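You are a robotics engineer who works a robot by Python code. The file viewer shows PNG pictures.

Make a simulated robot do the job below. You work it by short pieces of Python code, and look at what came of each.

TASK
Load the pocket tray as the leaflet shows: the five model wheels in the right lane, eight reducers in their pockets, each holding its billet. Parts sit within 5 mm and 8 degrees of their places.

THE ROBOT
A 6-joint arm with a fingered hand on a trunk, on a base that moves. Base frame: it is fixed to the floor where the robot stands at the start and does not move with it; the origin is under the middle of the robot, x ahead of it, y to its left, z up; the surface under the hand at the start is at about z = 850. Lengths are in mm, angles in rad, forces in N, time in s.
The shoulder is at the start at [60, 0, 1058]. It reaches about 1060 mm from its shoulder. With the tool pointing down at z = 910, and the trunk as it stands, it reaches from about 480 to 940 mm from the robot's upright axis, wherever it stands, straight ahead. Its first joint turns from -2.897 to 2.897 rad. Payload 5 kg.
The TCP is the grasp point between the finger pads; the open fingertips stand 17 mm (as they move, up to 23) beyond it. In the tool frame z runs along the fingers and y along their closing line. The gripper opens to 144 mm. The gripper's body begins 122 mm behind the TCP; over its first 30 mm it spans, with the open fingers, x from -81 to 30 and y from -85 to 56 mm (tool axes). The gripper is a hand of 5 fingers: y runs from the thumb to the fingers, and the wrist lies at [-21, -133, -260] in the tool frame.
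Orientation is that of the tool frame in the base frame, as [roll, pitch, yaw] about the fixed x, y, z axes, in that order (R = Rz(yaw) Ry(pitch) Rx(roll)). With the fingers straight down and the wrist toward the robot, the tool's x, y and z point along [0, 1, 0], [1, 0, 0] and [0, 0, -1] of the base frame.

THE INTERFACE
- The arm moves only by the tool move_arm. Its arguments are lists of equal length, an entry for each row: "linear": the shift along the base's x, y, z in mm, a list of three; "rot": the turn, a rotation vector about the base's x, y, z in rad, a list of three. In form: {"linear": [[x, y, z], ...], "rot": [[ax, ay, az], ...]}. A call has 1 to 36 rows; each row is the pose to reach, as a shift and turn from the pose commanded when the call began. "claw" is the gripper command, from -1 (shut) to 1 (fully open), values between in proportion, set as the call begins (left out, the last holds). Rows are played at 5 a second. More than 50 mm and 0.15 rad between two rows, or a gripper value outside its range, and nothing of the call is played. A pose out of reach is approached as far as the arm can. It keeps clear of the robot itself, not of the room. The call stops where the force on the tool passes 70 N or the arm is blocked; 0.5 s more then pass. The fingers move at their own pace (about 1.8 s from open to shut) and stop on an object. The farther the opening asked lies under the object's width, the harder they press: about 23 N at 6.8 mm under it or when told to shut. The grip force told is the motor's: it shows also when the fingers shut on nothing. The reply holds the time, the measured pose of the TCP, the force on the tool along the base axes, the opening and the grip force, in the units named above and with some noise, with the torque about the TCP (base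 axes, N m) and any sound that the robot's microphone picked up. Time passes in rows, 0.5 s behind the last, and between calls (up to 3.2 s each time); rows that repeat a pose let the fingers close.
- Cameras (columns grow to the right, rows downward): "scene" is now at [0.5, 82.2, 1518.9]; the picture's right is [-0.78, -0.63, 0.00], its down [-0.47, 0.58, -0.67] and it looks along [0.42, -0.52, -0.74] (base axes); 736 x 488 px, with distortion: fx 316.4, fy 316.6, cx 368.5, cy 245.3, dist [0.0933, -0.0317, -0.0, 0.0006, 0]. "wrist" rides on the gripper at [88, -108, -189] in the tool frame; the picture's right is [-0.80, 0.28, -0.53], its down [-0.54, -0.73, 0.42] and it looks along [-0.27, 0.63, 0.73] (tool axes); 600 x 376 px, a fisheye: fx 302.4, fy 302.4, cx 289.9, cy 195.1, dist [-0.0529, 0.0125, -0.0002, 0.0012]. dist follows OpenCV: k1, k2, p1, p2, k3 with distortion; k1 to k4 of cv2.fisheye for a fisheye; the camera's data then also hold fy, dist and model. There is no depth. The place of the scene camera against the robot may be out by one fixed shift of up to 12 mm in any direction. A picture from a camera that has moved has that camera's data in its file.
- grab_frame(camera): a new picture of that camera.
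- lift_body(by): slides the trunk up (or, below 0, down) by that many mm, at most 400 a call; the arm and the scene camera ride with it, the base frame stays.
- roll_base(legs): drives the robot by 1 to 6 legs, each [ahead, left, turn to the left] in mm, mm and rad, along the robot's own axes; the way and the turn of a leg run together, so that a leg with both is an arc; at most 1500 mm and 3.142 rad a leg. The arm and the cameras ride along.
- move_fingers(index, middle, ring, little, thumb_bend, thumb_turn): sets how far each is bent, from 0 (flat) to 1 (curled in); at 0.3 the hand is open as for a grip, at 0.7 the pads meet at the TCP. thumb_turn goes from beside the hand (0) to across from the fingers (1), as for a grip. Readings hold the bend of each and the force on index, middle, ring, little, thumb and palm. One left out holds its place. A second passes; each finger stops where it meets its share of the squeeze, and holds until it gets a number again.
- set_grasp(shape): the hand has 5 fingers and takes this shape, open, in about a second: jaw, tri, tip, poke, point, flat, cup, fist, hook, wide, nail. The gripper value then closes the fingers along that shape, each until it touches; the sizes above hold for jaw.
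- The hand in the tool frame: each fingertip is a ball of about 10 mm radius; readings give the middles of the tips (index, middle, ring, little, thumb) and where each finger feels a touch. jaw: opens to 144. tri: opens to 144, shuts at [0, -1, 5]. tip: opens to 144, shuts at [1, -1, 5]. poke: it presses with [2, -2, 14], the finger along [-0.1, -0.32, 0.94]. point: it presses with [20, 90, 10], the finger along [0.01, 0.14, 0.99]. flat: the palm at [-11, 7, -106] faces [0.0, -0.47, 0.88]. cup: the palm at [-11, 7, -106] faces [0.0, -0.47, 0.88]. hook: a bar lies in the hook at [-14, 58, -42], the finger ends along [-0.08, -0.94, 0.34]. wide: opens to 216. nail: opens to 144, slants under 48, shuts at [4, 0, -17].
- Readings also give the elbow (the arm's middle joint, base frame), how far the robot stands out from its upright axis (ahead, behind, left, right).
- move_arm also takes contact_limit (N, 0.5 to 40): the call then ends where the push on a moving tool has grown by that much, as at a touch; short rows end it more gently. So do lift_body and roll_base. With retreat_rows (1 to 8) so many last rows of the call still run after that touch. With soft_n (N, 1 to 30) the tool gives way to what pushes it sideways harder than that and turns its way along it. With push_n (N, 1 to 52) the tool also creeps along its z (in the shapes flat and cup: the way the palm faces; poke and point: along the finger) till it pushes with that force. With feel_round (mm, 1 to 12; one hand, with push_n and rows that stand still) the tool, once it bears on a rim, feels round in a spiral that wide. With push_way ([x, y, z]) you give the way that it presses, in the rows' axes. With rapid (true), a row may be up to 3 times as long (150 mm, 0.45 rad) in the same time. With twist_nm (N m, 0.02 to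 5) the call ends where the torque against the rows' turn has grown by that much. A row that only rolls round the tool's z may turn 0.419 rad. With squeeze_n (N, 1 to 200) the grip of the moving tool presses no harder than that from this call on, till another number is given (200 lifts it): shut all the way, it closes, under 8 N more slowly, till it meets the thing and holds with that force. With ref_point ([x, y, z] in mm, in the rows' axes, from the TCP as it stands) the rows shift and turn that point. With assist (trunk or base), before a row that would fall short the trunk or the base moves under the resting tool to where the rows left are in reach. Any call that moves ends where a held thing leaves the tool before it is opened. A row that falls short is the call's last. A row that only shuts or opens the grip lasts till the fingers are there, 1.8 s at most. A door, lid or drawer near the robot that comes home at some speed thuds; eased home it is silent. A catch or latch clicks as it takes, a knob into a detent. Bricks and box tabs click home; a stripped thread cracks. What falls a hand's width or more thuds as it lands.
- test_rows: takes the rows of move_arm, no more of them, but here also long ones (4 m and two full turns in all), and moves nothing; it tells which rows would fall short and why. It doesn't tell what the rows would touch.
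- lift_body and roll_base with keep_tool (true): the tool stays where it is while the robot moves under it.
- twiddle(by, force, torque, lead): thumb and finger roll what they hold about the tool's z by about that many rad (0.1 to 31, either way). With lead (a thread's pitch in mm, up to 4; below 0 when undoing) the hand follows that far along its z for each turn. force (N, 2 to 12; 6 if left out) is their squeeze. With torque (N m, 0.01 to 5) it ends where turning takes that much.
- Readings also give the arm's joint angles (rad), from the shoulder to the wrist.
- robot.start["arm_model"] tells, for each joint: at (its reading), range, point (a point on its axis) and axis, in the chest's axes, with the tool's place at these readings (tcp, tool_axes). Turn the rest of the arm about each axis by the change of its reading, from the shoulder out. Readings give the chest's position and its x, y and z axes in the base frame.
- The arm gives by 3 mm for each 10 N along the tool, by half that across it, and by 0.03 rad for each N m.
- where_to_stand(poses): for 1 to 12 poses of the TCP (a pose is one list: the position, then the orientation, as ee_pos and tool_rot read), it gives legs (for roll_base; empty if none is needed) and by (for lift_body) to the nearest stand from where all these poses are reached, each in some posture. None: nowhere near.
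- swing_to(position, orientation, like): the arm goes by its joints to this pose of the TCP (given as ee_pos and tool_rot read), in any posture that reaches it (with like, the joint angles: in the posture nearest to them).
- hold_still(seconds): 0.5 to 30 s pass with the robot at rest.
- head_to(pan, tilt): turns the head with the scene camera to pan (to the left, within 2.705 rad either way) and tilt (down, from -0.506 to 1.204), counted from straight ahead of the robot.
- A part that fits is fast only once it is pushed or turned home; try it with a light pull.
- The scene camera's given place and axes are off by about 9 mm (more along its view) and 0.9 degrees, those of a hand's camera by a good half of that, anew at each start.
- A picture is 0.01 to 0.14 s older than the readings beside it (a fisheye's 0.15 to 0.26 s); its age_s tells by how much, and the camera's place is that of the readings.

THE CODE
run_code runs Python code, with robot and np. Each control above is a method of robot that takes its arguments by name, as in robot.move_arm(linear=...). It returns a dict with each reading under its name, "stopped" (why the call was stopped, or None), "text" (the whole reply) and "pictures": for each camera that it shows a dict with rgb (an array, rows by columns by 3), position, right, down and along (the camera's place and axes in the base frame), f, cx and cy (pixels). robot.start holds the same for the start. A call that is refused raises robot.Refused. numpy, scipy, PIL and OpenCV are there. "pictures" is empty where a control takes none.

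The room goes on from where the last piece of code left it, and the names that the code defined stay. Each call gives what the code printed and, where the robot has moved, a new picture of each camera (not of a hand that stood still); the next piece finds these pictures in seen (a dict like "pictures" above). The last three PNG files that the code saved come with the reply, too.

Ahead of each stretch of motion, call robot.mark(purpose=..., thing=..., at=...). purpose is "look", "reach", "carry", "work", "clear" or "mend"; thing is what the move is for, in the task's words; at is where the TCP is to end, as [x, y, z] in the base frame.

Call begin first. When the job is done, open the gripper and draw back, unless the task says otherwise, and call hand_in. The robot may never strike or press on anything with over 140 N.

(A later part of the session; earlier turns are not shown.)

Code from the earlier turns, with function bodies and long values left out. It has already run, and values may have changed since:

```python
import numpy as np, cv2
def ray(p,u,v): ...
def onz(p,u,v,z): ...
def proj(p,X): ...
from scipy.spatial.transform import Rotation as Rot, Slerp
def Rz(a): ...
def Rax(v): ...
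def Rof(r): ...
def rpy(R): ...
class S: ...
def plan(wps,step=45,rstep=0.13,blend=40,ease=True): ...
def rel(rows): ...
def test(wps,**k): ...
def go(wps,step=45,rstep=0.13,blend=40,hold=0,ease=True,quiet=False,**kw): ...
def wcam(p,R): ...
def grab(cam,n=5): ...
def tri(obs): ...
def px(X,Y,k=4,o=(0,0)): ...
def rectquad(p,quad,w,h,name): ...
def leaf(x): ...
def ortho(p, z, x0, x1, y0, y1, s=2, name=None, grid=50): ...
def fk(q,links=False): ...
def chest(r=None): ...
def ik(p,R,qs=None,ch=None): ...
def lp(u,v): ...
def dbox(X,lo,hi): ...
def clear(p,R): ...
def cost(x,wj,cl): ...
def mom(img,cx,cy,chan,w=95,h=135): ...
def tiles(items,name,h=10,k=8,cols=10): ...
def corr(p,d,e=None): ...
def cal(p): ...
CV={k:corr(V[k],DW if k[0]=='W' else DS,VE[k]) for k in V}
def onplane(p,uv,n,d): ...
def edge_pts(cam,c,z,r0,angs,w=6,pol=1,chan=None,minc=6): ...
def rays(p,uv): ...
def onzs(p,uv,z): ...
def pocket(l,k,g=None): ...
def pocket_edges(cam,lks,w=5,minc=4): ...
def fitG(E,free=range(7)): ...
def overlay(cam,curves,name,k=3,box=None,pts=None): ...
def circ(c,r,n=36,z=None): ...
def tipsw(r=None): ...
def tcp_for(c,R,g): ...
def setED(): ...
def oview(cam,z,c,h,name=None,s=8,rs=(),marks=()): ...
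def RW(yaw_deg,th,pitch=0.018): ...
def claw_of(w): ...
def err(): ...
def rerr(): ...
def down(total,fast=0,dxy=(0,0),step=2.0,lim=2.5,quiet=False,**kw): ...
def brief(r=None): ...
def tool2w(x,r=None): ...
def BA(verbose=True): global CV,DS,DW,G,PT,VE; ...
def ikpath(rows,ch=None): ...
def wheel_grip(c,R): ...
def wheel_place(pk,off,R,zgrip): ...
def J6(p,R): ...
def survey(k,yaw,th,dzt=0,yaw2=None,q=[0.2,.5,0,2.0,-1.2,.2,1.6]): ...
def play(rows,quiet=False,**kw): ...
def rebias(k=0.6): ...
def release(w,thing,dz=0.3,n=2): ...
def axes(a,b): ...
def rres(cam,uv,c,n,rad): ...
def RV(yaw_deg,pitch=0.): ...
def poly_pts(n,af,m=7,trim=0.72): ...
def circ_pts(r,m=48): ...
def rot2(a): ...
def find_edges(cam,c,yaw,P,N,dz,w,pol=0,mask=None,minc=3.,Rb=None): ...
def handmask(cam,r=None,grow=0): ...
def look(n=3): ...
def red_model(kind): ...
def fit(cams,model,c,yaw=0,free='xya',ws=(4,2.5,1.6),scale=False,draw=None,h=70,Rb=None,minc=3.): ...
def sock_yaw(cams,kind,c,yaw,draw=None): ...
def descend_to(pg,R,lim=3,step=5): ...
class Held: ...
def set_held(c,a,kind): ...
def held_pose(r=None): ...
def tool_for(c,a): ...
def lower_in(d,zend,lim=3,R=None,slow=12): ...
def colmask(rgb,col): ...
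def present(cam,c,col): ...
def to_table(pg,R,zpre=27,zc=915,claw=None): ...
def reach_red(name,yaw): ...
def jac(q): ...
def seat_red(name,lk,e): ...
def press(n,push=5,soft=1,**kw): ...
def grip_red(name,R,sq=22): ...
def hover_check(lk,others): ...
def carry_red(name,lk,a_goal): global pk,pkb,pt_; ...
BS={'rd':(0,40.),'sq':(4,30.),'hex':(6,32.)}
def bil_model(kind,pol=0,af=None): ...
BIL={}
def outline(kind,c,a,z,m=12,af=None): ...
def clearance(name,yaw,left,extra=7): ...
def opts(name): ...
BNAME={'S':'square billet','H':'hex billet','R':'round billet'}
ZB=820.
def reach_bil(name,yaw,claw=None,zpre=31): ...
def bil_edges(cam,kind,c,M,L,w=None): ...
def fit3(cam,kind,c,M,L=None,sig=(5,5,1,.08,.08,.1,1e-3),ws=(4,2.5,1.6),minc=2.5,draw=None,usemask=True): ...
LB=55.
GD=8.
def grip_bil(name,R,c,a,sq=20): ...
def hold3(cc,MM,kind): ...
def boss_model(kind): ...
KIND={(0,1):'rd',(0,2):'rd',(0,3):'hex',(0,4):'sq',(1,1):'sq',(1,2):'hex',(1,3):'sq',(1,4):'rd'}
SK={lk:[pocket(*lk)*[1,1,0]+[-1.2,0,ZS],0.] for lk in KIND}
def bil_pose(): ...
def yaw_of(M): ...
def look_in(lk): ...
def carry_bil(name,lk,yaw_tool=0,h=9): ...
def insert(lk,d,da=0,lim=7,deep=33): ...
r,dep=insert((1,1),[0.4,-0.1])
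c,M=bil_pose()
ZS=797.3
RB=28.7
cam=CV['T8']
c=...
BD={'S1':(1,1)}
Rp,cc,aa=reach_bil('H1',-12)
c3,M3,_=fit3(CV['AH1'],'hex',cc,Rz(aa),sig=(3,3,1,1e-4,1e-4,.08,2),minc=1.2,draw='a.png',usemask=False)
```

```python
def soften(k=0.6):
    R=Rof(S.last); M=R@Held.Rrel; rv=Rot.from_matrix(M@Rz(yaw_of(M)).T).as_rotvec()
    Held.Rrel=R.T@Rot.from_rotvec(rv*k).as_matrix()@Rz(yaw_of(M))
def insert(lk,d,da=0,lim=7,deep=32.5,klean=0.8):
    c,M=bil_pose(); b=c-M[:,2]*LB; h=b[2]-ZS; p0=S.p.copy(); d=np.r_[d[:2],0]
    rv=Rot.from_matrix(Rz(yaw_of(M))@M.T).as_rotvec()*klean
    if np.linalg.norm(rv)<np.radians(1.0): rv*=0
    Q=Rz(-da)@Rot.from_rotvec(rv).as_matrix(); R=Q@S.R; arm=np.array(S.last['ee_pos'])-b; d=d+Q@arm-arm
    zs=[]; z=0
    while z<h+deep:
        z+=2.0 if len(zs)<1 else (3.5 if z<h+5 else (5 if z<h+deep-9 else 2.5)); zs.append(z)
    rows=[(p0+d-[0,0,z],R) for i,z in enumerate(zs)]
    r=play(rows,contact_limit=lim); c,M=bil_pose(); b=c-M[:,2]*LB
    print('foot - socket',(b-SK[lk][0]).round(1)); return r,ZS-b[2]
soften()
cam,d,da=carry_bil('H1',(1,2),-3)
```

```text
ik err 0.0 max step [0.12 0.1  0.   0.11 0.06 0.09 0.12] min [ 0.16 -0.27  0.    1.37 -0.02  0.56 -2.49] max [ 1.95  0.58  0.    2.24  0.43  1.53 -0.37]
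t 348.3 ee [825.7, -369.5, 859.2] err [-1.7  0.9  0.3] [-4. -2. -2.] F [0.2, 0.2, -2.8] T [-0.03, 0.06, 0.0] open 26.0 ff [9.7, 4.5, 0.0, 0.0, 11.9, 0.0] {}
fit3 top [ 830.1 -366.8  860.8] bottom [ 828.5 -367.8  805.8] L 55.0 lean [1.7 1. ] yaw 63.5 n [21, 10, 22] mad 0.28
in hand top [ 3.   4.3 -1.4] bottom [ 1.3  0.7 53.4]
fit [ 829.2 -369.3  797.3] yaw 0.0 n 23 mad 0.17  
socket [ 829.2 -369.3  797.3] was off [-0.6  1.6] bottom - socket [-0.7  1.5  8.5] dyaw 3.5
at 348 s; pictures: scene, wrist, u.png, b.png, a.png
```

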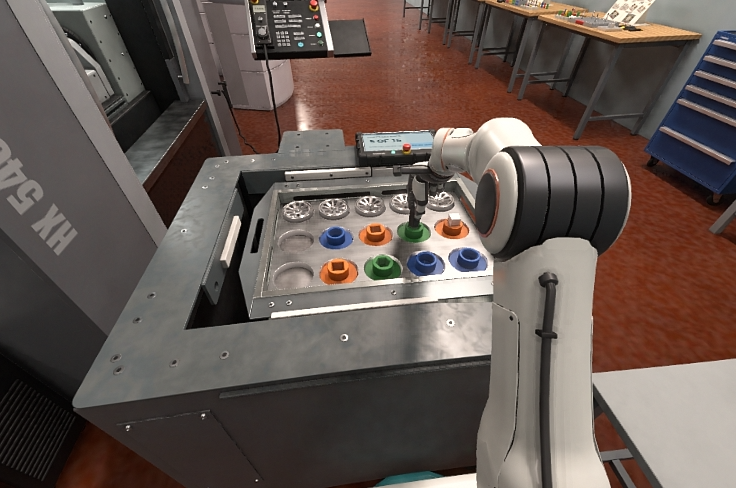

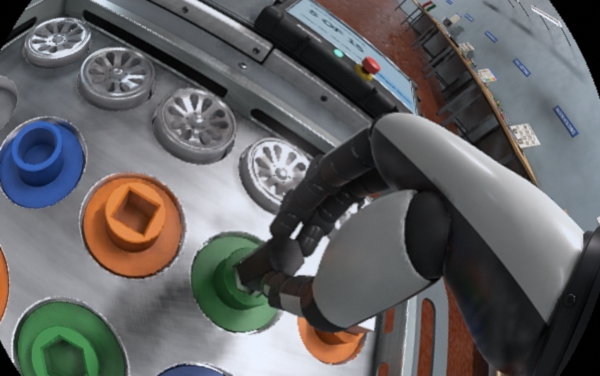

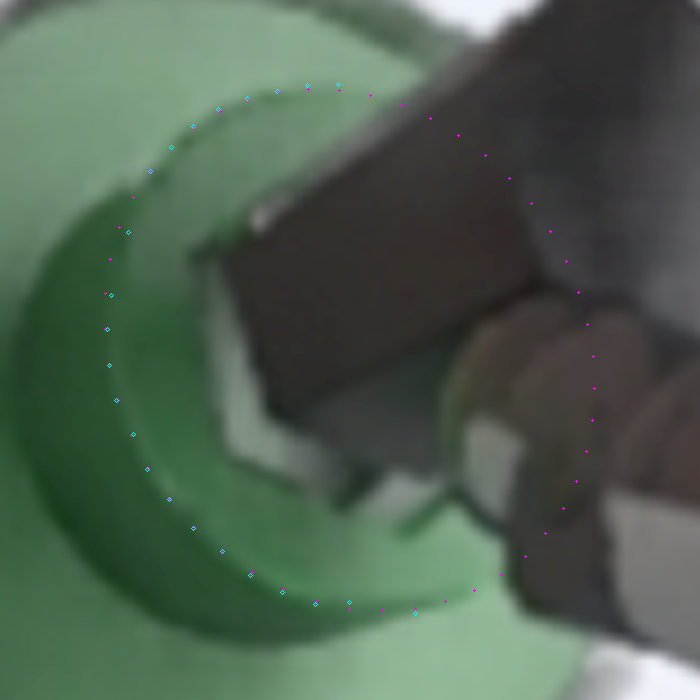

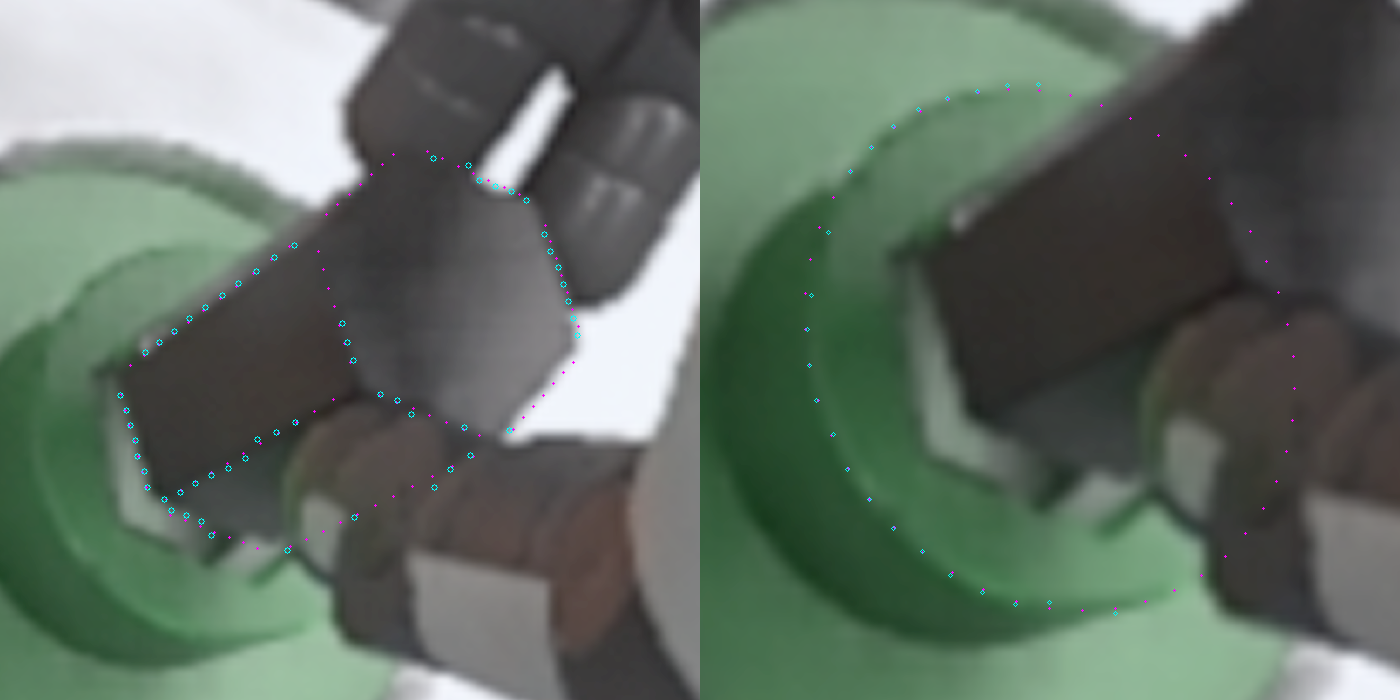

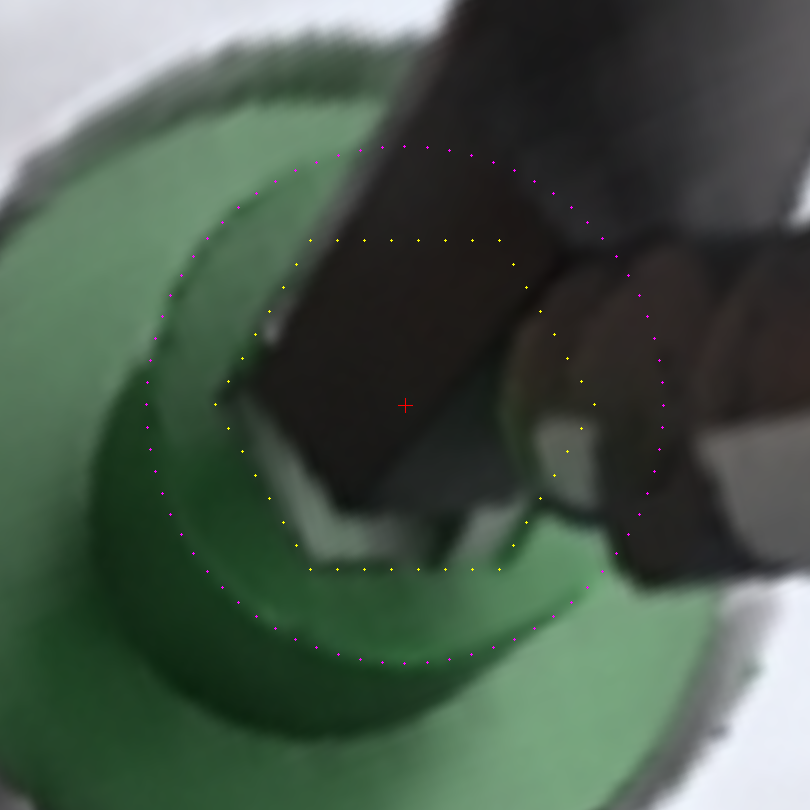

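```python
cam=look(4); c,M=bil_pose()
for y0 in (0,3,6):
    c2,M2,_=fit3(cam,'hex',c,Rz(np.radians(y0))@M,sig=(3,3,1,.06,.06,.2,1e-3),draw='a.png',usemask=False,minc=1.2,ws=(3,2,1.5,1.2))
print(S.last['touch'],S.last['fingertips'])
c_=dict(cam); c_['rgb']=(255*(cam['rgb']/255.)**0.55).astype(np.uint8)
oview(c_,c2[2],c2,30,'b.png',s=12,marks=[outline('hex',c2,yaw_of(M2),0,6)])
```

```text
fit3 top [ 830.6 -366.6  860.3] bottom [ 829.5 -367.6  805.3] L 55.0 lean [1.1 1. ] yaw 66.0 n [30, 14, 32] mad 0.18
fit3 top [ 830.7 -366.6  860.2] bottom [ 829.4 -367.8  805.3] L 55.0 lean [1.3 1.3] yaw 65.5 n [29, 15, 32] mad 0.22
fit3 top [ 830.4 -366.3  860.5] bottom [ 829.2 -367.9  805.6] L 55.0 lean [1.3 1.7] yaw 65.3 n [34, 16, 31] mad 0.21
[[10.5, 16.6, 5.3], [-6.5, 16.7, 5.1], None, None, [0.6, -14.5, 4.3]] [[11.2, 24.2, 5.8], [-11.5, 21.0, 4.8], [-34.6, -6.5, -92.6], [-52.5, -7.3, -99.5], [-0.2, -21.3, 4.3]]
at 348 s; pictures: a.png, b.png
```

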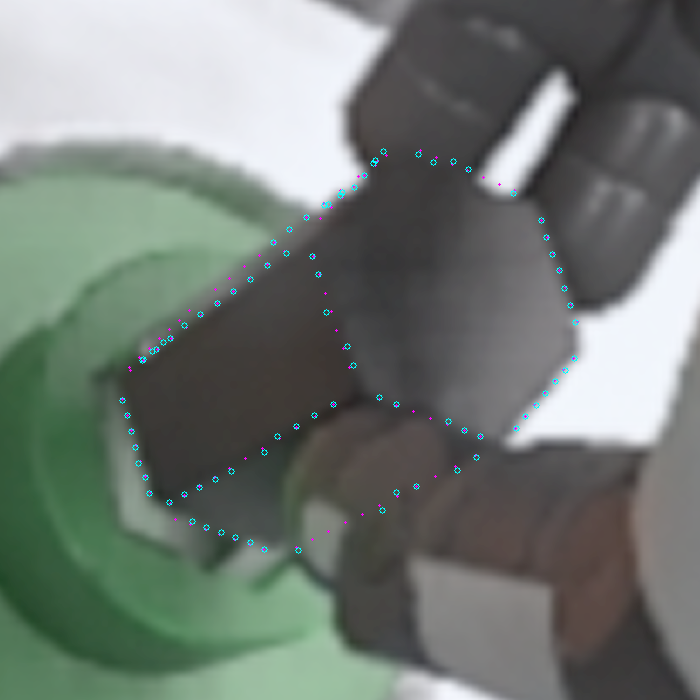

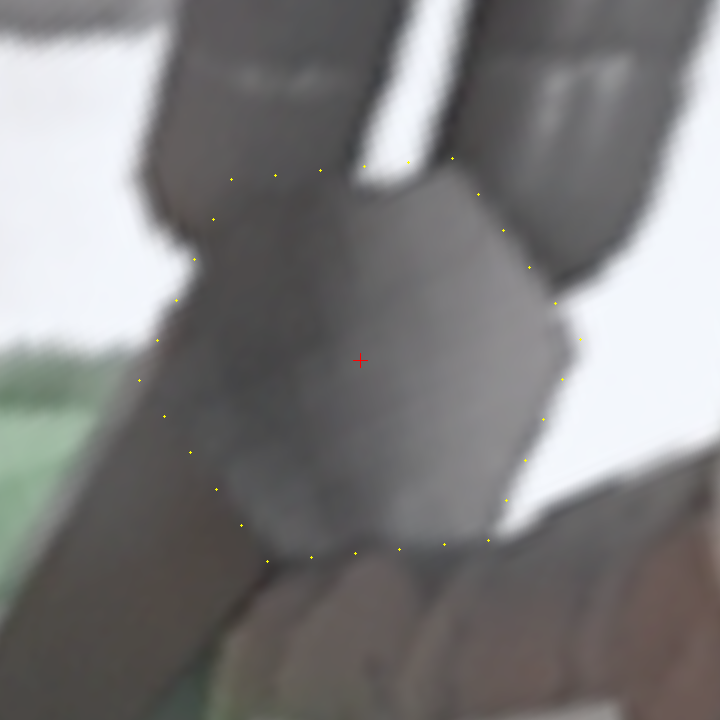

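```python
hold3(c2,Rz(np.radians(0.3))@M2,'hex')
r,dep=insert((1,2),[0.3,-1.4],np.radians(5.2))
print(dep)
cam=look(3); oview(cam,ZS,SK[(1,2)][0],60,'a.png',s=8,rs=(RB,))
```

```text
in hand top [ 3.5  4.6 -1.1] bottom [ 1.2  1.5 53.7]
touch in row 11 of 11
t 351.5 ee [825.5, -371.8, 822.3] err [-1.1  0.9  0. ] [3. 1. 4.] F [0.9, -0.6, -0.8] T [-0.04, -0.01, -0.02] open 26.4 ff [10.0, 3.9, 0.0, 0.0, 12.6, 0.0] {}
foot - socket [  0.9   0.3 -28.5]
28.506449829870007
at 351 s; pictures: scene, wrist, a.png
```

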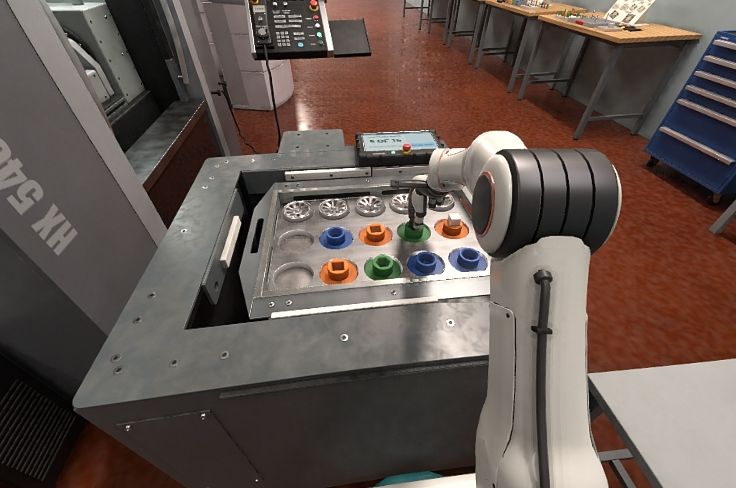

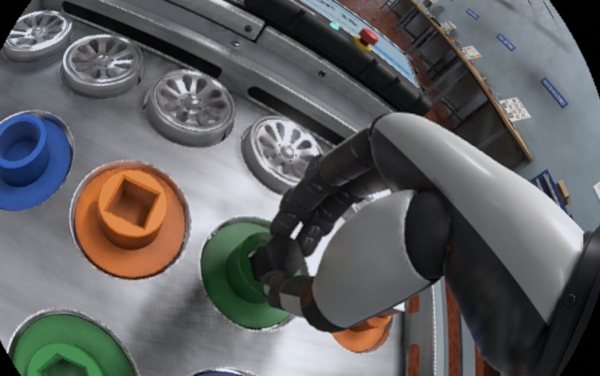

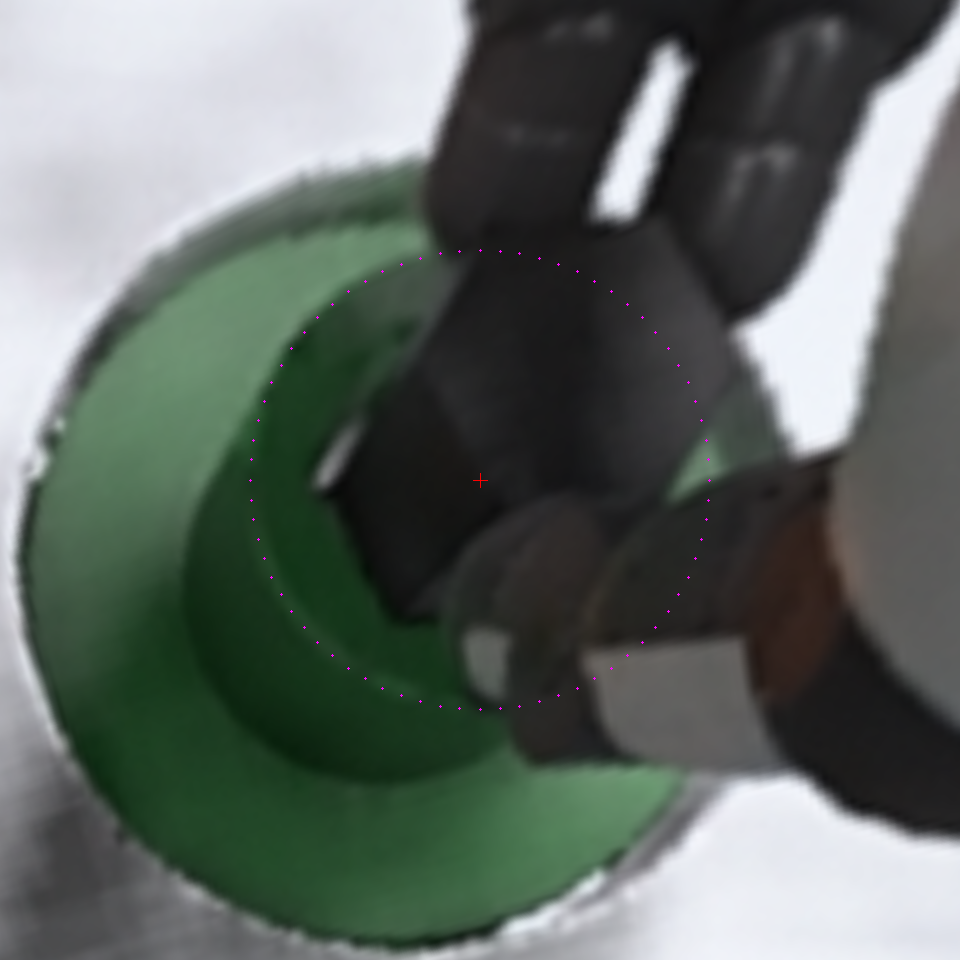

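```python
def reach_bil(name,yaw,claw=None,zpre=31):
    kind,c,a=BIL[name]; R=RV(yaw); pg=tcp_for([c[0],c[1],ZB-GD],R,GB[kind])
    robot.mark(purpose="reach",thing=BNAME[name[0]],at=pg.round().tolist())
    to_table(pg,R,zpre=zpre,zc=925,claw=claw)
    cam=look(3); CV['A'+name]=cam
    cc,aa=fit([cam],bil_model(kind),c,a,free='xy'+('' if kind=='rd' else 'a'),minc=1.5,ws=(4,2.5,1.4))
    c3,M3,_=fit3(cam,kind,cc,Rz(aa),sig=(3,3,1,1e-4,1e-4,.08 if kind!='rd' else 1e-4,2),minc=1.2,draw='a.png',usemask=False)
    aa=yaw_of(M3); c3[2]=ZB; print('moved',(c3-c).round(1),round(np.degrees(aa-a),1))
    return (R if kind=='rd' else Rz(aa-a)@R),c3,aa
GB={'sq':np.array([0,2.0,5.3]),'hex':np.array([0.5,2.2,5.3]),'rd':np.array([0,1.5,5.3])}
def grip_bil(name,R,c,a,sq=22):
    kind=BIL[name][0]; w=BS[kind][1]; BIL[name]=[kind,c,a]
    pg=tcp_for([c[0],c[1],ZB-GD-0.5],R,GB[kind]); p0=S.p.copy(); H=p0[2]-pg[2]
    fr=[.12,.28,.46,.64,.8,.92,1.]
    rows=[(np.r_[p0[:2]+(pg[:2]-p0[:2])*min(1,f*3),p0[2]-H*f],R) for f in fr]
    kw={} if abs(S.last['opening']-(w+15))<3.5 else {'claw':claw_of(w+15)}
    r=play(rows,contact_limit=3,**kw); assert not r['stopped']
    r=play([(S.p,S.R)]*3,claw=claw_of(w-16),squeeze_n=sq); print(r['touch']); assert w-9<r['opening']<w+4
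    cam=look(3); cc,MM,_=fit3(cam,kind,c,Rz(a),sig=(4,4,.7,.06,.06,.1 if kind!='rd' else 1e-4,1e-3),draw='b.png',usemask=False,minc=1.5)
    hold3(cc,MM,kind)
BD['H1']=(1,2)
release(47,BNAME['H'],dz=1,n=1)
Rp,cc,aa=reach_bil('H2',-61.5)
```

```text
t 352.1 ee [824.9, -374.0, 822.6] err [-1.7 -1.3 -0.7] [ 0. -3.  6.] F [0.1, 0.5, 0.0] T [-0.01, 0.01, -0.06] open 28.4 ff [0.8, 0.5, 0.1, 0.0, 0.5, 0.0] {}
ik err 0.0 max step [0.11 0.09 0.   0.1  0.06 0.05 0.14] min [ 0.16 -0.33  0.    1.46 -0.02  0.48 -1.58] max [ 1.85  0.57  0.    2.33  0.64  0.78 -0.2 ]
t 358.9 ee [37.7, -794.4, 845.9] err [-1.7 -0.4 -2.4] [-2. -4. -0.] F [0.4, 0.5, 1.3] T [0.01, -0.01, -0.02] open 49.8 ff [0.0, 0.1, 0.1, 0.0, 0.0, 0.1] {}
fit [  44.1 -793.1  820. ] yaw 59.1 n 35 mad 0.2  
fit3 top [  44.3 -793.6  819.5] bottom [  44.3 -793.6  763.6] L 55.9 lean [-0. -0.] yaw 56.9 n [32, 14, 33] mad 0.2
moved [3.4 2.1 0. ] -1.6
at 359 s; pictures: scene, wrist, a.png
```

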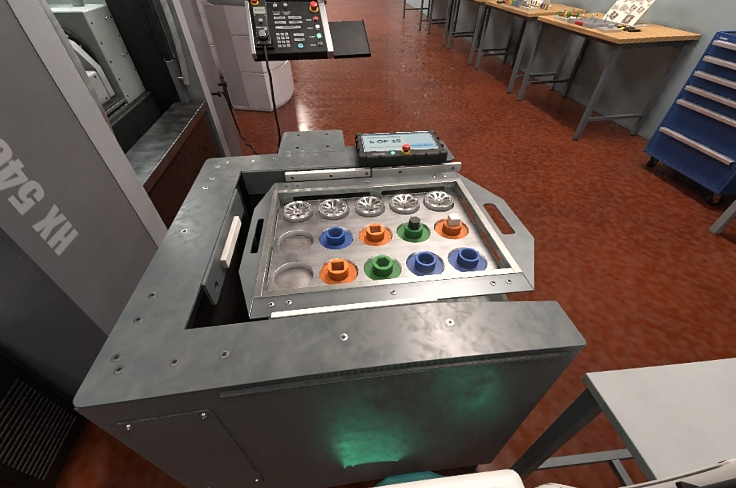

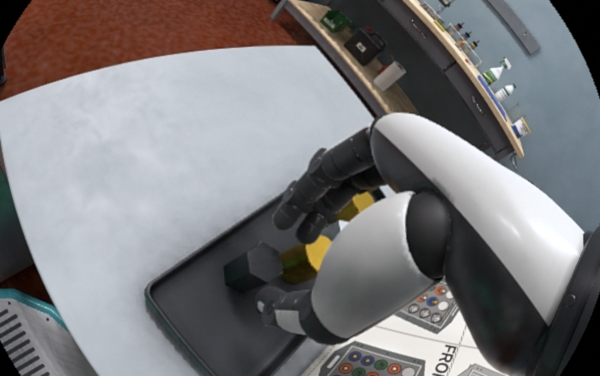

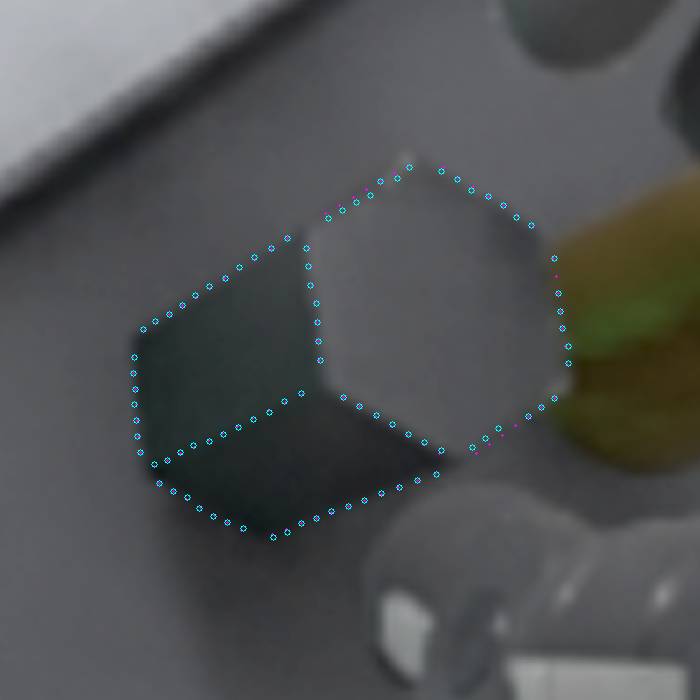

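```python
grip_bil('H2',Rp,cc+[-0.5,-0.2,0],aa)
soften()
cam,d,da=carry_bil('H2',(0,3),0)
```

```text
t 360.8 ee [42.1, -791.6, 815.6] err [-0.3  0.4 -1.2] [-0. -5.  4.] F [-0.1, 0.2, -0.5] T [-0.01, 0.0, 0.02] open 49.8 ff [0.0, 0.0, 0.0, 0.1, 0.0, 0.1] {}
t 362.5 ee [42.2, -791.9, 815.6] err [-0.2  0.1 -1.2] [-2. -6.  4.] F [1.2, -0.4, 0.7] T [-0.05, -0.06, 0.03] open 28.6 ff [8.7, 8.7, 0.0, 0.0, 16.9, 0.1] {'mean force': [0.3, -0.21, 0.13]}
[[8.6, 16.1, 5.3], [-10.0, 16.2, 5.3], None, None, [-0.2, -15.3, 2.9]]
fit3 top [  39.6 -793.4  820.6] bottom [  39.7 -793.   765.6] L 55.0 lean [-0.1 -0.3] yaw 57.1 n [35, 14, 20] mad 0.2
in hand top [-3.   0.1 -5. ] bottom [-3.  -0.4 50. ]
ik err 0.0 max step [0.13 0.1  0.   0.08 0.13 0.08 0.12] min [-0.04 -0.56  0.    1.9  -0.17  0.39 -1.62] max [ 1.84  0.21  0.    2.46  0.74  0.84 -0.02]
clock: 365.3
ee_pos: [248.9, -616.2, 936.4]
tool_rot: [3.139, -0.003, 0.795]
wrist_force: [0.2, 0.1, -4.3]
ft_torque: [0.04, -0.01, 0.02]
opening: 28.3
grip_force: 21.7
shape: tri
bend: [0.64, 0.63, 1.0, 1.0, 0.61, 1.0]
finger forces: [8.2, 8.5, 0.0, 0.1, 16.2, 0.0]
fingertips: [[12.6, 20.6, 6.2], [-12.0, 23.4, 4.9], [-34.3, -7.1, -93.4], [-52.3, -7.2, -100.0], [-0.2, -24.5, 3.0]]
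touch: [[8.0, 16.1, 5.9], [-9.6, 15.5, 4.9], -, -, [-0.5, -15.9, 2.9]]
joint angles: [1.328, -0.496, 0.0, 2.416, 0.29, 0.838, -1.079]
elbow: [44.2, -153.0, 1297.3]
out of reach, approached as far as the arm can: row 11 (row 11: the arm would meet the robot's body; short by 15.0 mm and 0.017 rad)
joints allow a turn about the tool's z of: [0.0, -1.571]
trunk travel left (down, up): [-379.0, 211.0]
robot x, y, heading: [14.4, -281.1, -0.006]
stands out: [319.0, 319.0, 319.0, 421.0]
chest position: [15.7, -280.2, 969.3]
chest axes: [[1.0, -0.0047, 0.0002], [0.0047, 1.0, 0.0001], [-0.0002, -0.0001, 1.0]]
head pan, tilt: [-0.099, 0.749]
Traceback (most recent call last):
  File "code119", line 3, in <module>
    cam,d,da=carry_bil('H2',(0,3),0)
             ~~~~~~~~~^^^^^^^^^^^^^^
  File "code111", line 27, in carry_bil
    r=play(rows); assert r['opening']>BS[kind][1]-10
  File "code51", line 9, in play
    S.p=np.array(r['ee_pos']); S.R=Rof(r); print(r['text']); raise RuntimeError('fell short')
                                                             ^^^^^^^^^^^^^^^^^^^^^^^^^^^^^^^^
RuntimeError: fell short
at 365 s; pictures: scene, wrist, b.png
```

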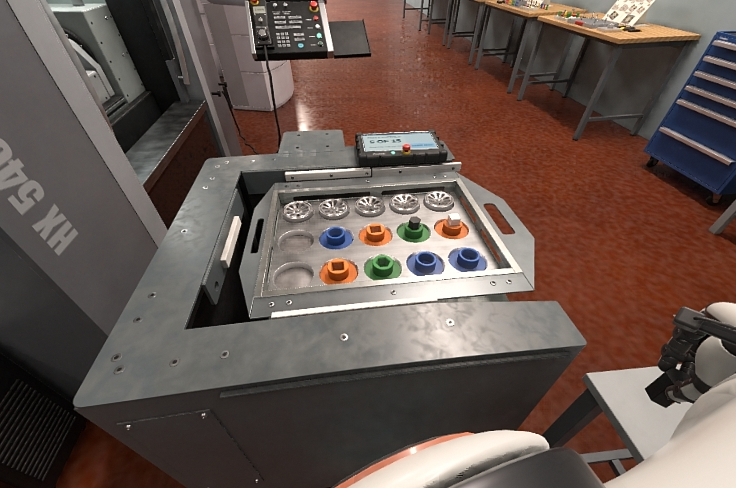

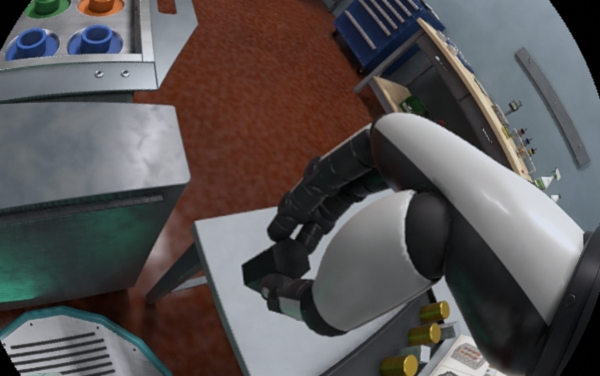

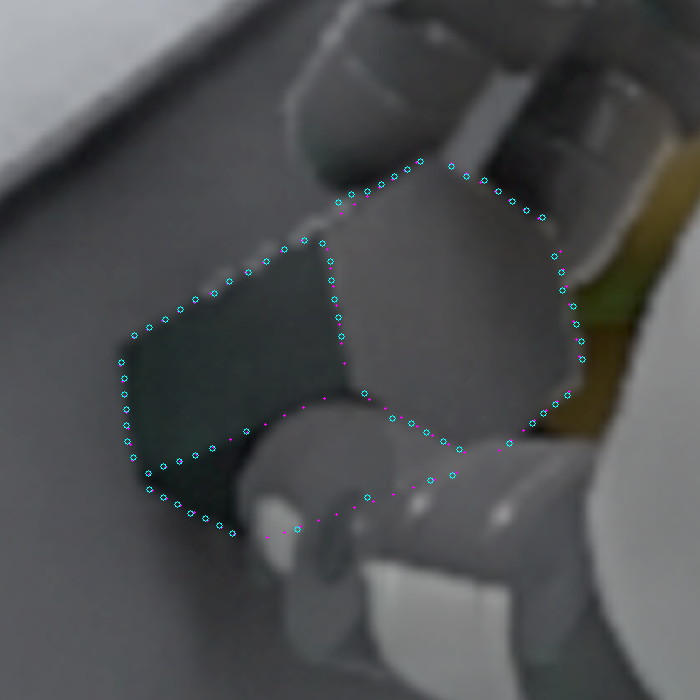

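```python
J1=np.array([76.,-281.])
def arc(a,b,Ra,Rb,n=5,rmin=0):
    """waypoints from a to b on an arc about the first joint (ends left out)"""
    ra,rb=np.linalg.norm(a[:2]-J1),np.linalg.norm(b[:2]-J1); ta,tb=np.arctan2(*(a[:2]-J1)[::-1]),np.arctan2(*(b[:2]-J1)[::-1])
    sl=Slerp([0,1],Rot.from_matrix([Ra,Rb])); out=[]
    for u in np.arange(1,n)/n:
        t=ta+(tb-ta)*u; lin=a[:2]+(b[:2]-a[:2])*u; rl=np.linalg.norm(lin-J1); r_=max(rl,min(rmin,ra+(rb-ra)*u)); 
        out.append((np.r_[J1+(lin-J1)*r_/rl,a[2]+(b[2]-a[2])*u],sl(u).as_matrix()))
    return out
def check(rows):
    for i in range(0,len(rows),36):
        t=robot.test_rows(**rel(rows[i:i+36])); txt=t['text'] if isinstance(t,dict) else str(t); print(txt[:200])
        assert 'short' not in txt.replace('no row falls short','') , txt
def goal_bil(lk,yaw_tool,h):
    kind=KIND[lk]; assert kind==Held.kind; s,a=SK[lk]; n=BS[kind][0]
    a_h=yaw_of(RV(yaw_tool)@Held.Rrel)
    if n: a_h=a+np.round((a_h-a)/(2*np.pi/n))*2*np.pi/n
    return tool_for([s[0],s[1],ZS+LB+h],a_h)
pt,Rt=goal_bil((0,3),0,9)
A=S.p.copy(); B=np.r_[pt[:2]-[25,70],938]
rows=plan([(np.array([380,-560,938.]),RV(-33)),(np.array([540,-440,938.]),RV(-14)),(B,Rt),(np.r_[pt[:2],905],Rt),(pt+[0,0,12],Rt)],step=42,blend=50)+[(pt+[0,0,5],Rt),(pt+[0,0,1],Rt),(pt,Rt),(pt,Rt),(pt,Rt)]
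Q=ikpath(rows); print(robot.test_rows(**rel(rows)))
```

```text
ik err 0.0 max step [0.13 0.06 0.   0.07 0.09 0.06 0.16] min [-0.04 -0.5   0.    1.9  -0.16  0.39 -1.02] max [ 1.26  0.2   0.    2.42  0.27  0.82 -0.03]
{'stopped': None, 'text': "would fall short: row 1, 2, 3, 4, 5, 6, 7, 8, 9, 10, 11, 12, 13, 14, 15, 16, 17, 18, 19, 20, 21, 22 (row 1: the arm would meet the robot's body; short by 22.0 mm and 0.035 rad; another posture of the arm reaches the last pose; with assist the robot looks for a place from which the rows are in reach)\nfingertips at the last pose, as now bent (base frame): [[708.0, -229.0, 853.0], [710.0, -254.0, 854.0], [679.0, -278.0, 951.0], [679.0, -295.0, 958.0], [663.0, -243.0, 855.0]]", 'would fall short': "row 1, 2, 3, 4, 5, 6, 7, 8, 9, 10, 11, 12, 13, 14, 15, 16, 17, 18, 19, 20, 21, 22 (row 1: the arm would meet the robot's body; short by 22.0 mm and 0.035 rad; another posture of the arm reaches the last pose; with assist the robot looks for a place from which the rows are in reach)", 'fingertips at the last pose, as now bent (base frame)': [[708.0, -229.0, 853.0], [710.0, -254.0, 854.0], [679.0, -278.0, 951.0], [679.0, -295.0, 958.0], [663.0, -243.0, 855.0]], 'pictures': {}}
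at 365 s; pictures: scene, wrist
```

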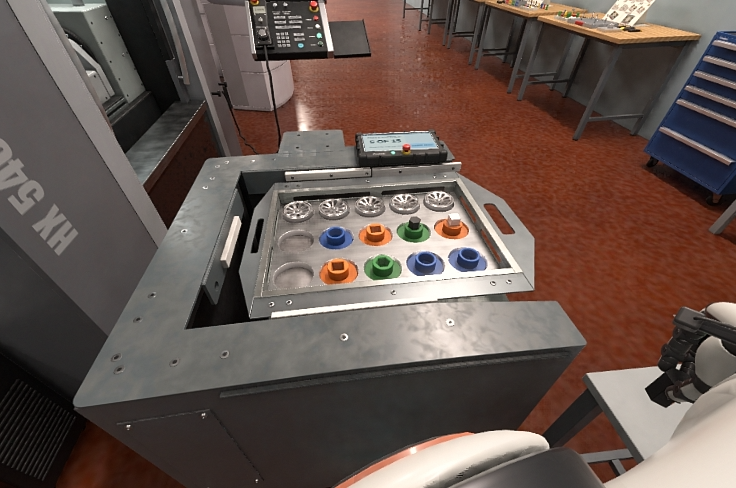

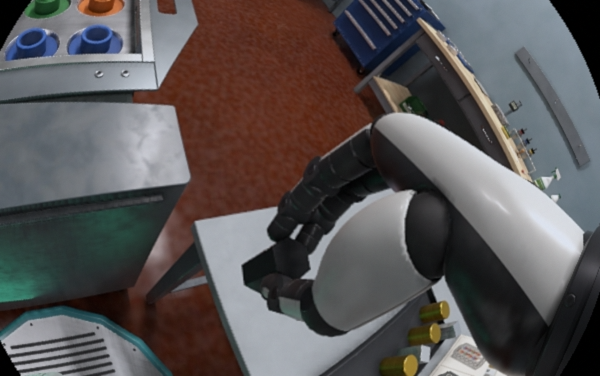

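```python
def check(rows):
    t=robot.test_rows(**rel(rows[:36])); assert 'would fall short' not in t or not t['would fall short'], t['text']
rows=plan([(np.array([400,-610,938.]),RV(-36)),(np.array([570,-450,938.]),RV(-14)),(B,Rt),(np.r_[pt[:2],905],Rt),(pt+[0,0,12],Rt)],step=42,blend=60)+[(pt+[0,0,5],Rt),(pt+[0,0,1],Rt),(pt,Rt),(pt,Rt),(pt,Rt)]
Q=ikpath(rows); check(rows)
robot.mark(purpose="carry",thing=BNAME['H'],at=(pt-[0,0,39]).round().tolist())
r=play(rows); cam,d,da=look_in((0,3))
```

```text
ik err 0.0 max step [0.12 0.06 0.   0.05 0.09 0.06 0.17] min [-0.04 -0.48  0.    1.9  -0.16  0.39 -1.01] max [ 1.26  0.2   0.    2.4   0.27  0.81 -0.03]
Traceback (most recent call last):
  File "code121", line 4, in <module>
    Q=ikpath(rows); check(rows)
                    ~~~~~^^^^^^
  File "code121", line 2, in check
    t=robot.test_rows(**rel(rows[:36])); assert 'would fall short' not in t or not t['would fall short'], t['text']
                                                ^^^^^^^^^^^^^^^^^^^^^^^^^^^^^^^^^^^^^^^^^^^^^^^^^^^^^^^^
AssertionError: would fall short: row 1, 2, 3, 4, 5, 6, 7, 8, 9, 10, 11, 12, 13, 14, 15, 16, 17, 18, 19, 20, 21, 22, 23 (row 1: the arm would meet the robot's body; short by 21.0 mm and 0.017 rad; another posture of the arm reaches the last pose; with assist the robot looks for a place from which the rows are in reach)
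fingertips at the last pose, as now bent (base frame): [[708.0, -229.0, 853.0], [710.0, -254.0, 854.0], [679.0, -278.0, 951.0], [679.0, -295.0, 958.0], [663.0, -243.0, 855.0]]
at 365 s; pictures: scene, wrist
```

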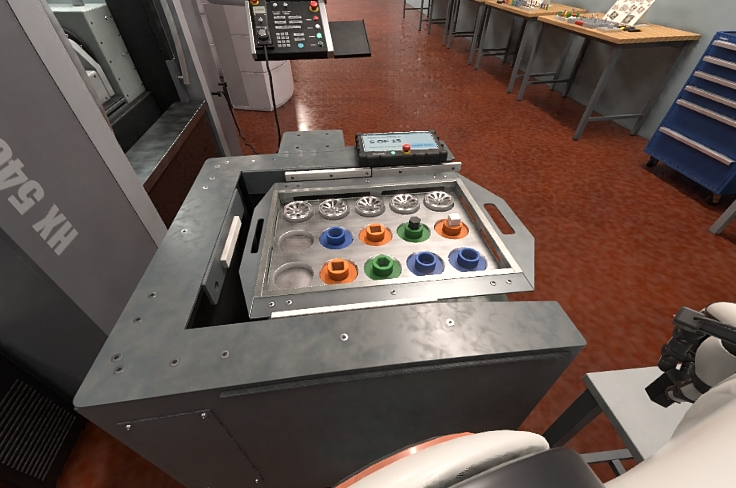

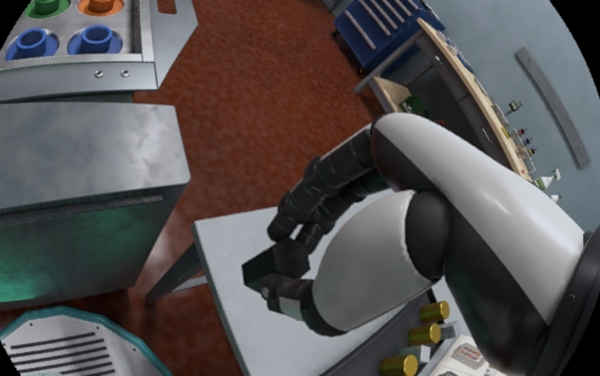

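```python
def okrows(rows):
    t=robot.test_rows(**rel(rows[:36])); return not t.get('would fall short'), t['text'][:160]
tail=[(pt+[0,0,5],Rt),(pt+[0,0,1],Rt),(pt,Rt),(pt,Rt),(pt,Rt)]
good=None
for w0 in ([320,-640],[310,-655],[295,-665],[280,-670]):
    rows=plan([(np.r_[w0,938.],RV(-43)),(np.array([440,-610,938.]),RV(-32)),(np.array([580,-450,938.]),RV(-14)),(B,Rt),(np.r_[pt[:2],905],Rt),(pt+[0,0,12],Rt)],step=42,blend=60)+tail
    ok,txt=okrows(rows); print(w0,ok,txt)
    if ok and good is None: good=rows
if good: Q=ikpath(good); print(Q[:10].round(2))
```

```text
[320, -640] False would fall short: row 1, 2, 3, 4, 5, 6, 7, 8, 9, 10, 11, 12, 13, 14, 15, 16, 17, 18, 19, 20, 21, 22, 23, 24 (row 1: the arm would meet the robot's body; short b
[310, -655] False would fall short: row 1, 2, 3, 4, 5, 6, 7, 8, 9, 10, 11, 12, 13, 14, 15, 16, 17, 18, 19, 20, 21, 22, 23, 24 (row 1: the arm would meet the robot's body; short b
[295, -665] False would fall short: row 1, 2, 3, 4, 5, 6, 7, 8, 9, 10, 11, 12, 13, 14, 15, 16, 17, 18, 19, 20, 21, 22, 23, 24 (row 1: the arm would meet the robot's body; short b
[280, -670] False would fall short: row 1, 2, 3, 4, 5, 6, 7, 8, 9, 10, 11, 12, 13, 14, 15, 16, 17, 18, 19, 20, 21, 22, 23, 24 (row 1: the arm would meet the robot's body; short b
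at 365 s; pictures: scene, wrist
```

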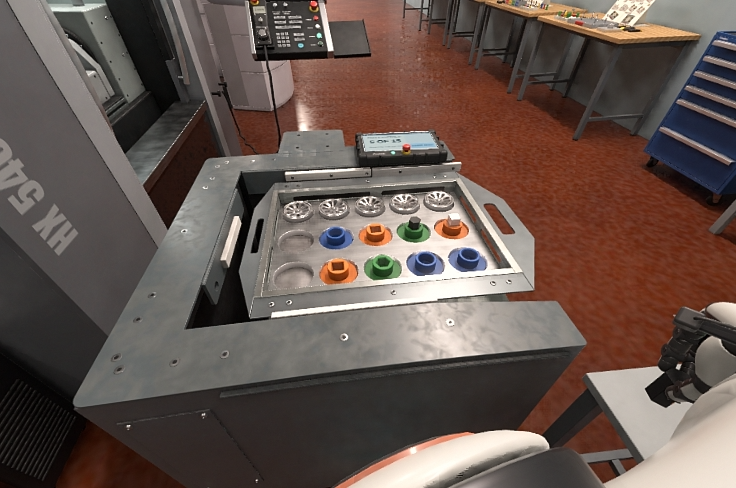

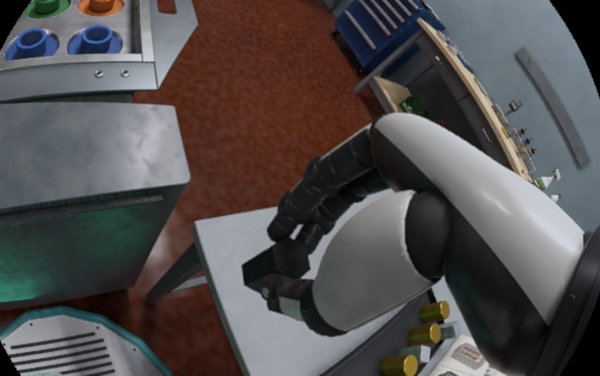

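```python
print(S.p,S.last['ee_pos'])
for d in ([0,0,0],[20,0,0],[-20,0,0],[0,-20,0],[0,20,0],[0,0,20],[0,0,-20],[10,-18,0],[-15,-15,0],[0,-40,0],[-30,-30,0],[15,-15,-15]):
    t=robot.test_rows(linear=[d],rot=[[0,0,0]]); print(d,t['text'].split('\n')[0][:150], ik(S.p+d,S.R)[0].round(3))
```

```text
[ 248.9 -616.2  936.4] [248.9, -616.2, 936.4]
[0, 0, 0] every row is in reach [ 1.327 -0.499  0.     2.416  0.289  0.837 -1.075]
[20, 0, 0] would fall short: row 1 (row 1: the arm would meet the robot's body; short by 21.0 mm and 0.0 rad; the last pose is in reach with the trunk moved by 1 [ 1.255 -0.48   0.     2.404  0.259  0.793 -0.974]
[-20, 0, 0] every row is in reach [ 1.402 -0.512  0.     2.425  0.315  0.884 -1.175]
[0, -20, 0] every row is in reach [ 1.344 -0.434  0.     2.371  0.314  0.825 -1.107]
[0, 20, 0] would fall short: row 1 (row 1: the arm would meet the robot's body; short by 21.0 mm and 0.0 rad; the last pose is in reach with the trunk moved by - [ 1.308 -0.566  0.     2.459  0.26   0.852 -1.037]
[0, 0, 20] would fall short: row 1 (row 1: the arm would meet the robot's body; short by 19.0 mm and 0.0 rad; the last pose is in reach with the trunk moved by 1 [ 1.327 -0.514  0.     2.376  0.244  0.894 -1.053]
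[0, 0, -20] would fall short: row 1 (row 1: the arm would meet the robot's body; short by 16.0 mm and 0.0 rad; the last pose is in reach with the trunk moved by 5 [ 1.327 -0.479  0.     2.454  0.34   0.778 -1.103]
[10, -18, 0] would fall short: row 1 (row 1: the arm would meet the robot's body; short by 20.0 mm and 0.0 rad; the last pose is in reach with the trunk moved by 5 [ 1.308 -0.432  0.     2.37   0.298  0.805 -1.057]
[-15, -15, 0] every row is in reach [ 1.393 -0.46   0.     2.39   0.326  0.861 -1.171]
[0, -40, 0] every row is in reach [ 1.358 -0.371  0.     2.325  0.334  0.817 -1.136]
[-30, -30, 0] every row is in reach [ 1.453 -0.418  0.     2.36   0.356  0.885 -1.257]
[15, -15, -15] would fall short: row 1 (row 1: the arm would meet the robot's body; short by 25.0 mm and 0.0 rad; the last pose is in reach with the trunk moved by 5 [ 1.288 -0.423  0.     2.402  0.326  0.753 -1.049]
at 365 s; pictures: scene, wrist
```

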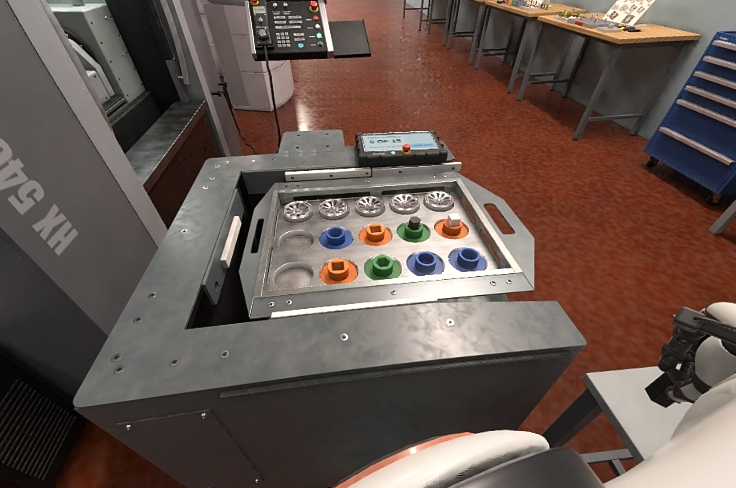

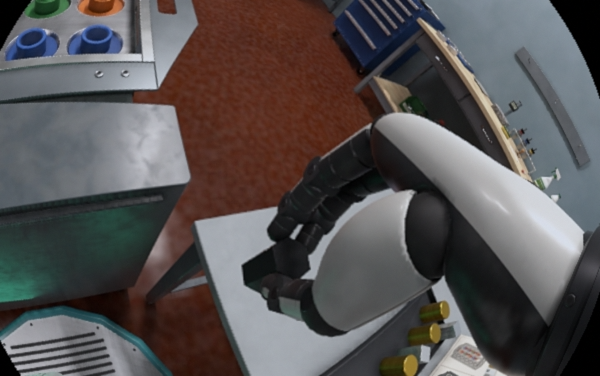

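```python
good=None
for w0,w1 in (([248,-665],[420,-630]),([247,-685],[430,-640]),([246,-705],[440,-650]),([244,-730],[450,-660])):
    rows=plan([(np.r_[w0,938.],S.R),(np.r_[w1,938.],RV(-34)),(np.array([585,-450,938.]),RV(-14)),(B,Rt),(np.r_[pt[:2],905],Rt),(pt+[0,0,12],Rt)],step=42,blend=35)+tail
    ok,txt=okrows(rows); print(w0,ok,txt)
    if ok: good=rows; break
Q=ikpath(good)
robot.mark(purpose="carry",thing=BNAME['H'],at=(pt-[0,0,39]).round().tolist())
r=play(good); cam,d,da=look_in((0,3))
```

```text
[248, -665] True every row is in reach
fingertips at the last pose, as now bent (base frame): [[708.0, -229.0, 853.0], [710.0, -254.0, 854.0], [679.0, -278.0, 951.0], [679.0, -2
ik err 0.0 max step [0.11 0.08 0.   0.07 0.08 0.06 0.15] min [-0.04 -0.43  0.    1.9  -0.16  0.39 -1.11] max [ 1.35  0.2   0.    2.37  0.32  0.83 -0.03]
t 371.2 ee [687.5, -242.7, 857.9] err [2.9 2.3 1.6] [ 1.  1. -1.] F [-0.2, 0.0, -3.8] T [-0.01, 0.03, 0.02] open 26.5 ff [7.6, 11.3, 0.0, 0.0, 17.9, 0.0] {'mean force': [-0.13, 0.0, -3.71]}
fit3 top [ 690.2 -246.   862. ] bottom [ 688.1 -244.6  807. ] L 55.0 lean [ 2.2 -1.4] yaw 116.1 n [36, 13, 24] mad 0.21
in hand top [-3.3  2.8 -4. ] bottom [-2.   0.2 50.9]
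fit [ 684.  -247.2  797.3] yaw 0.0 n 25 mad 0.44  
socket [ 684.  -247.2  797.3] was off [-0.6  0.8] bottom - socket [4.  2.6 9.7] dyaw -3.9
at 371 s; pictures: scene, wrist, u.png, b.png, a.png
```

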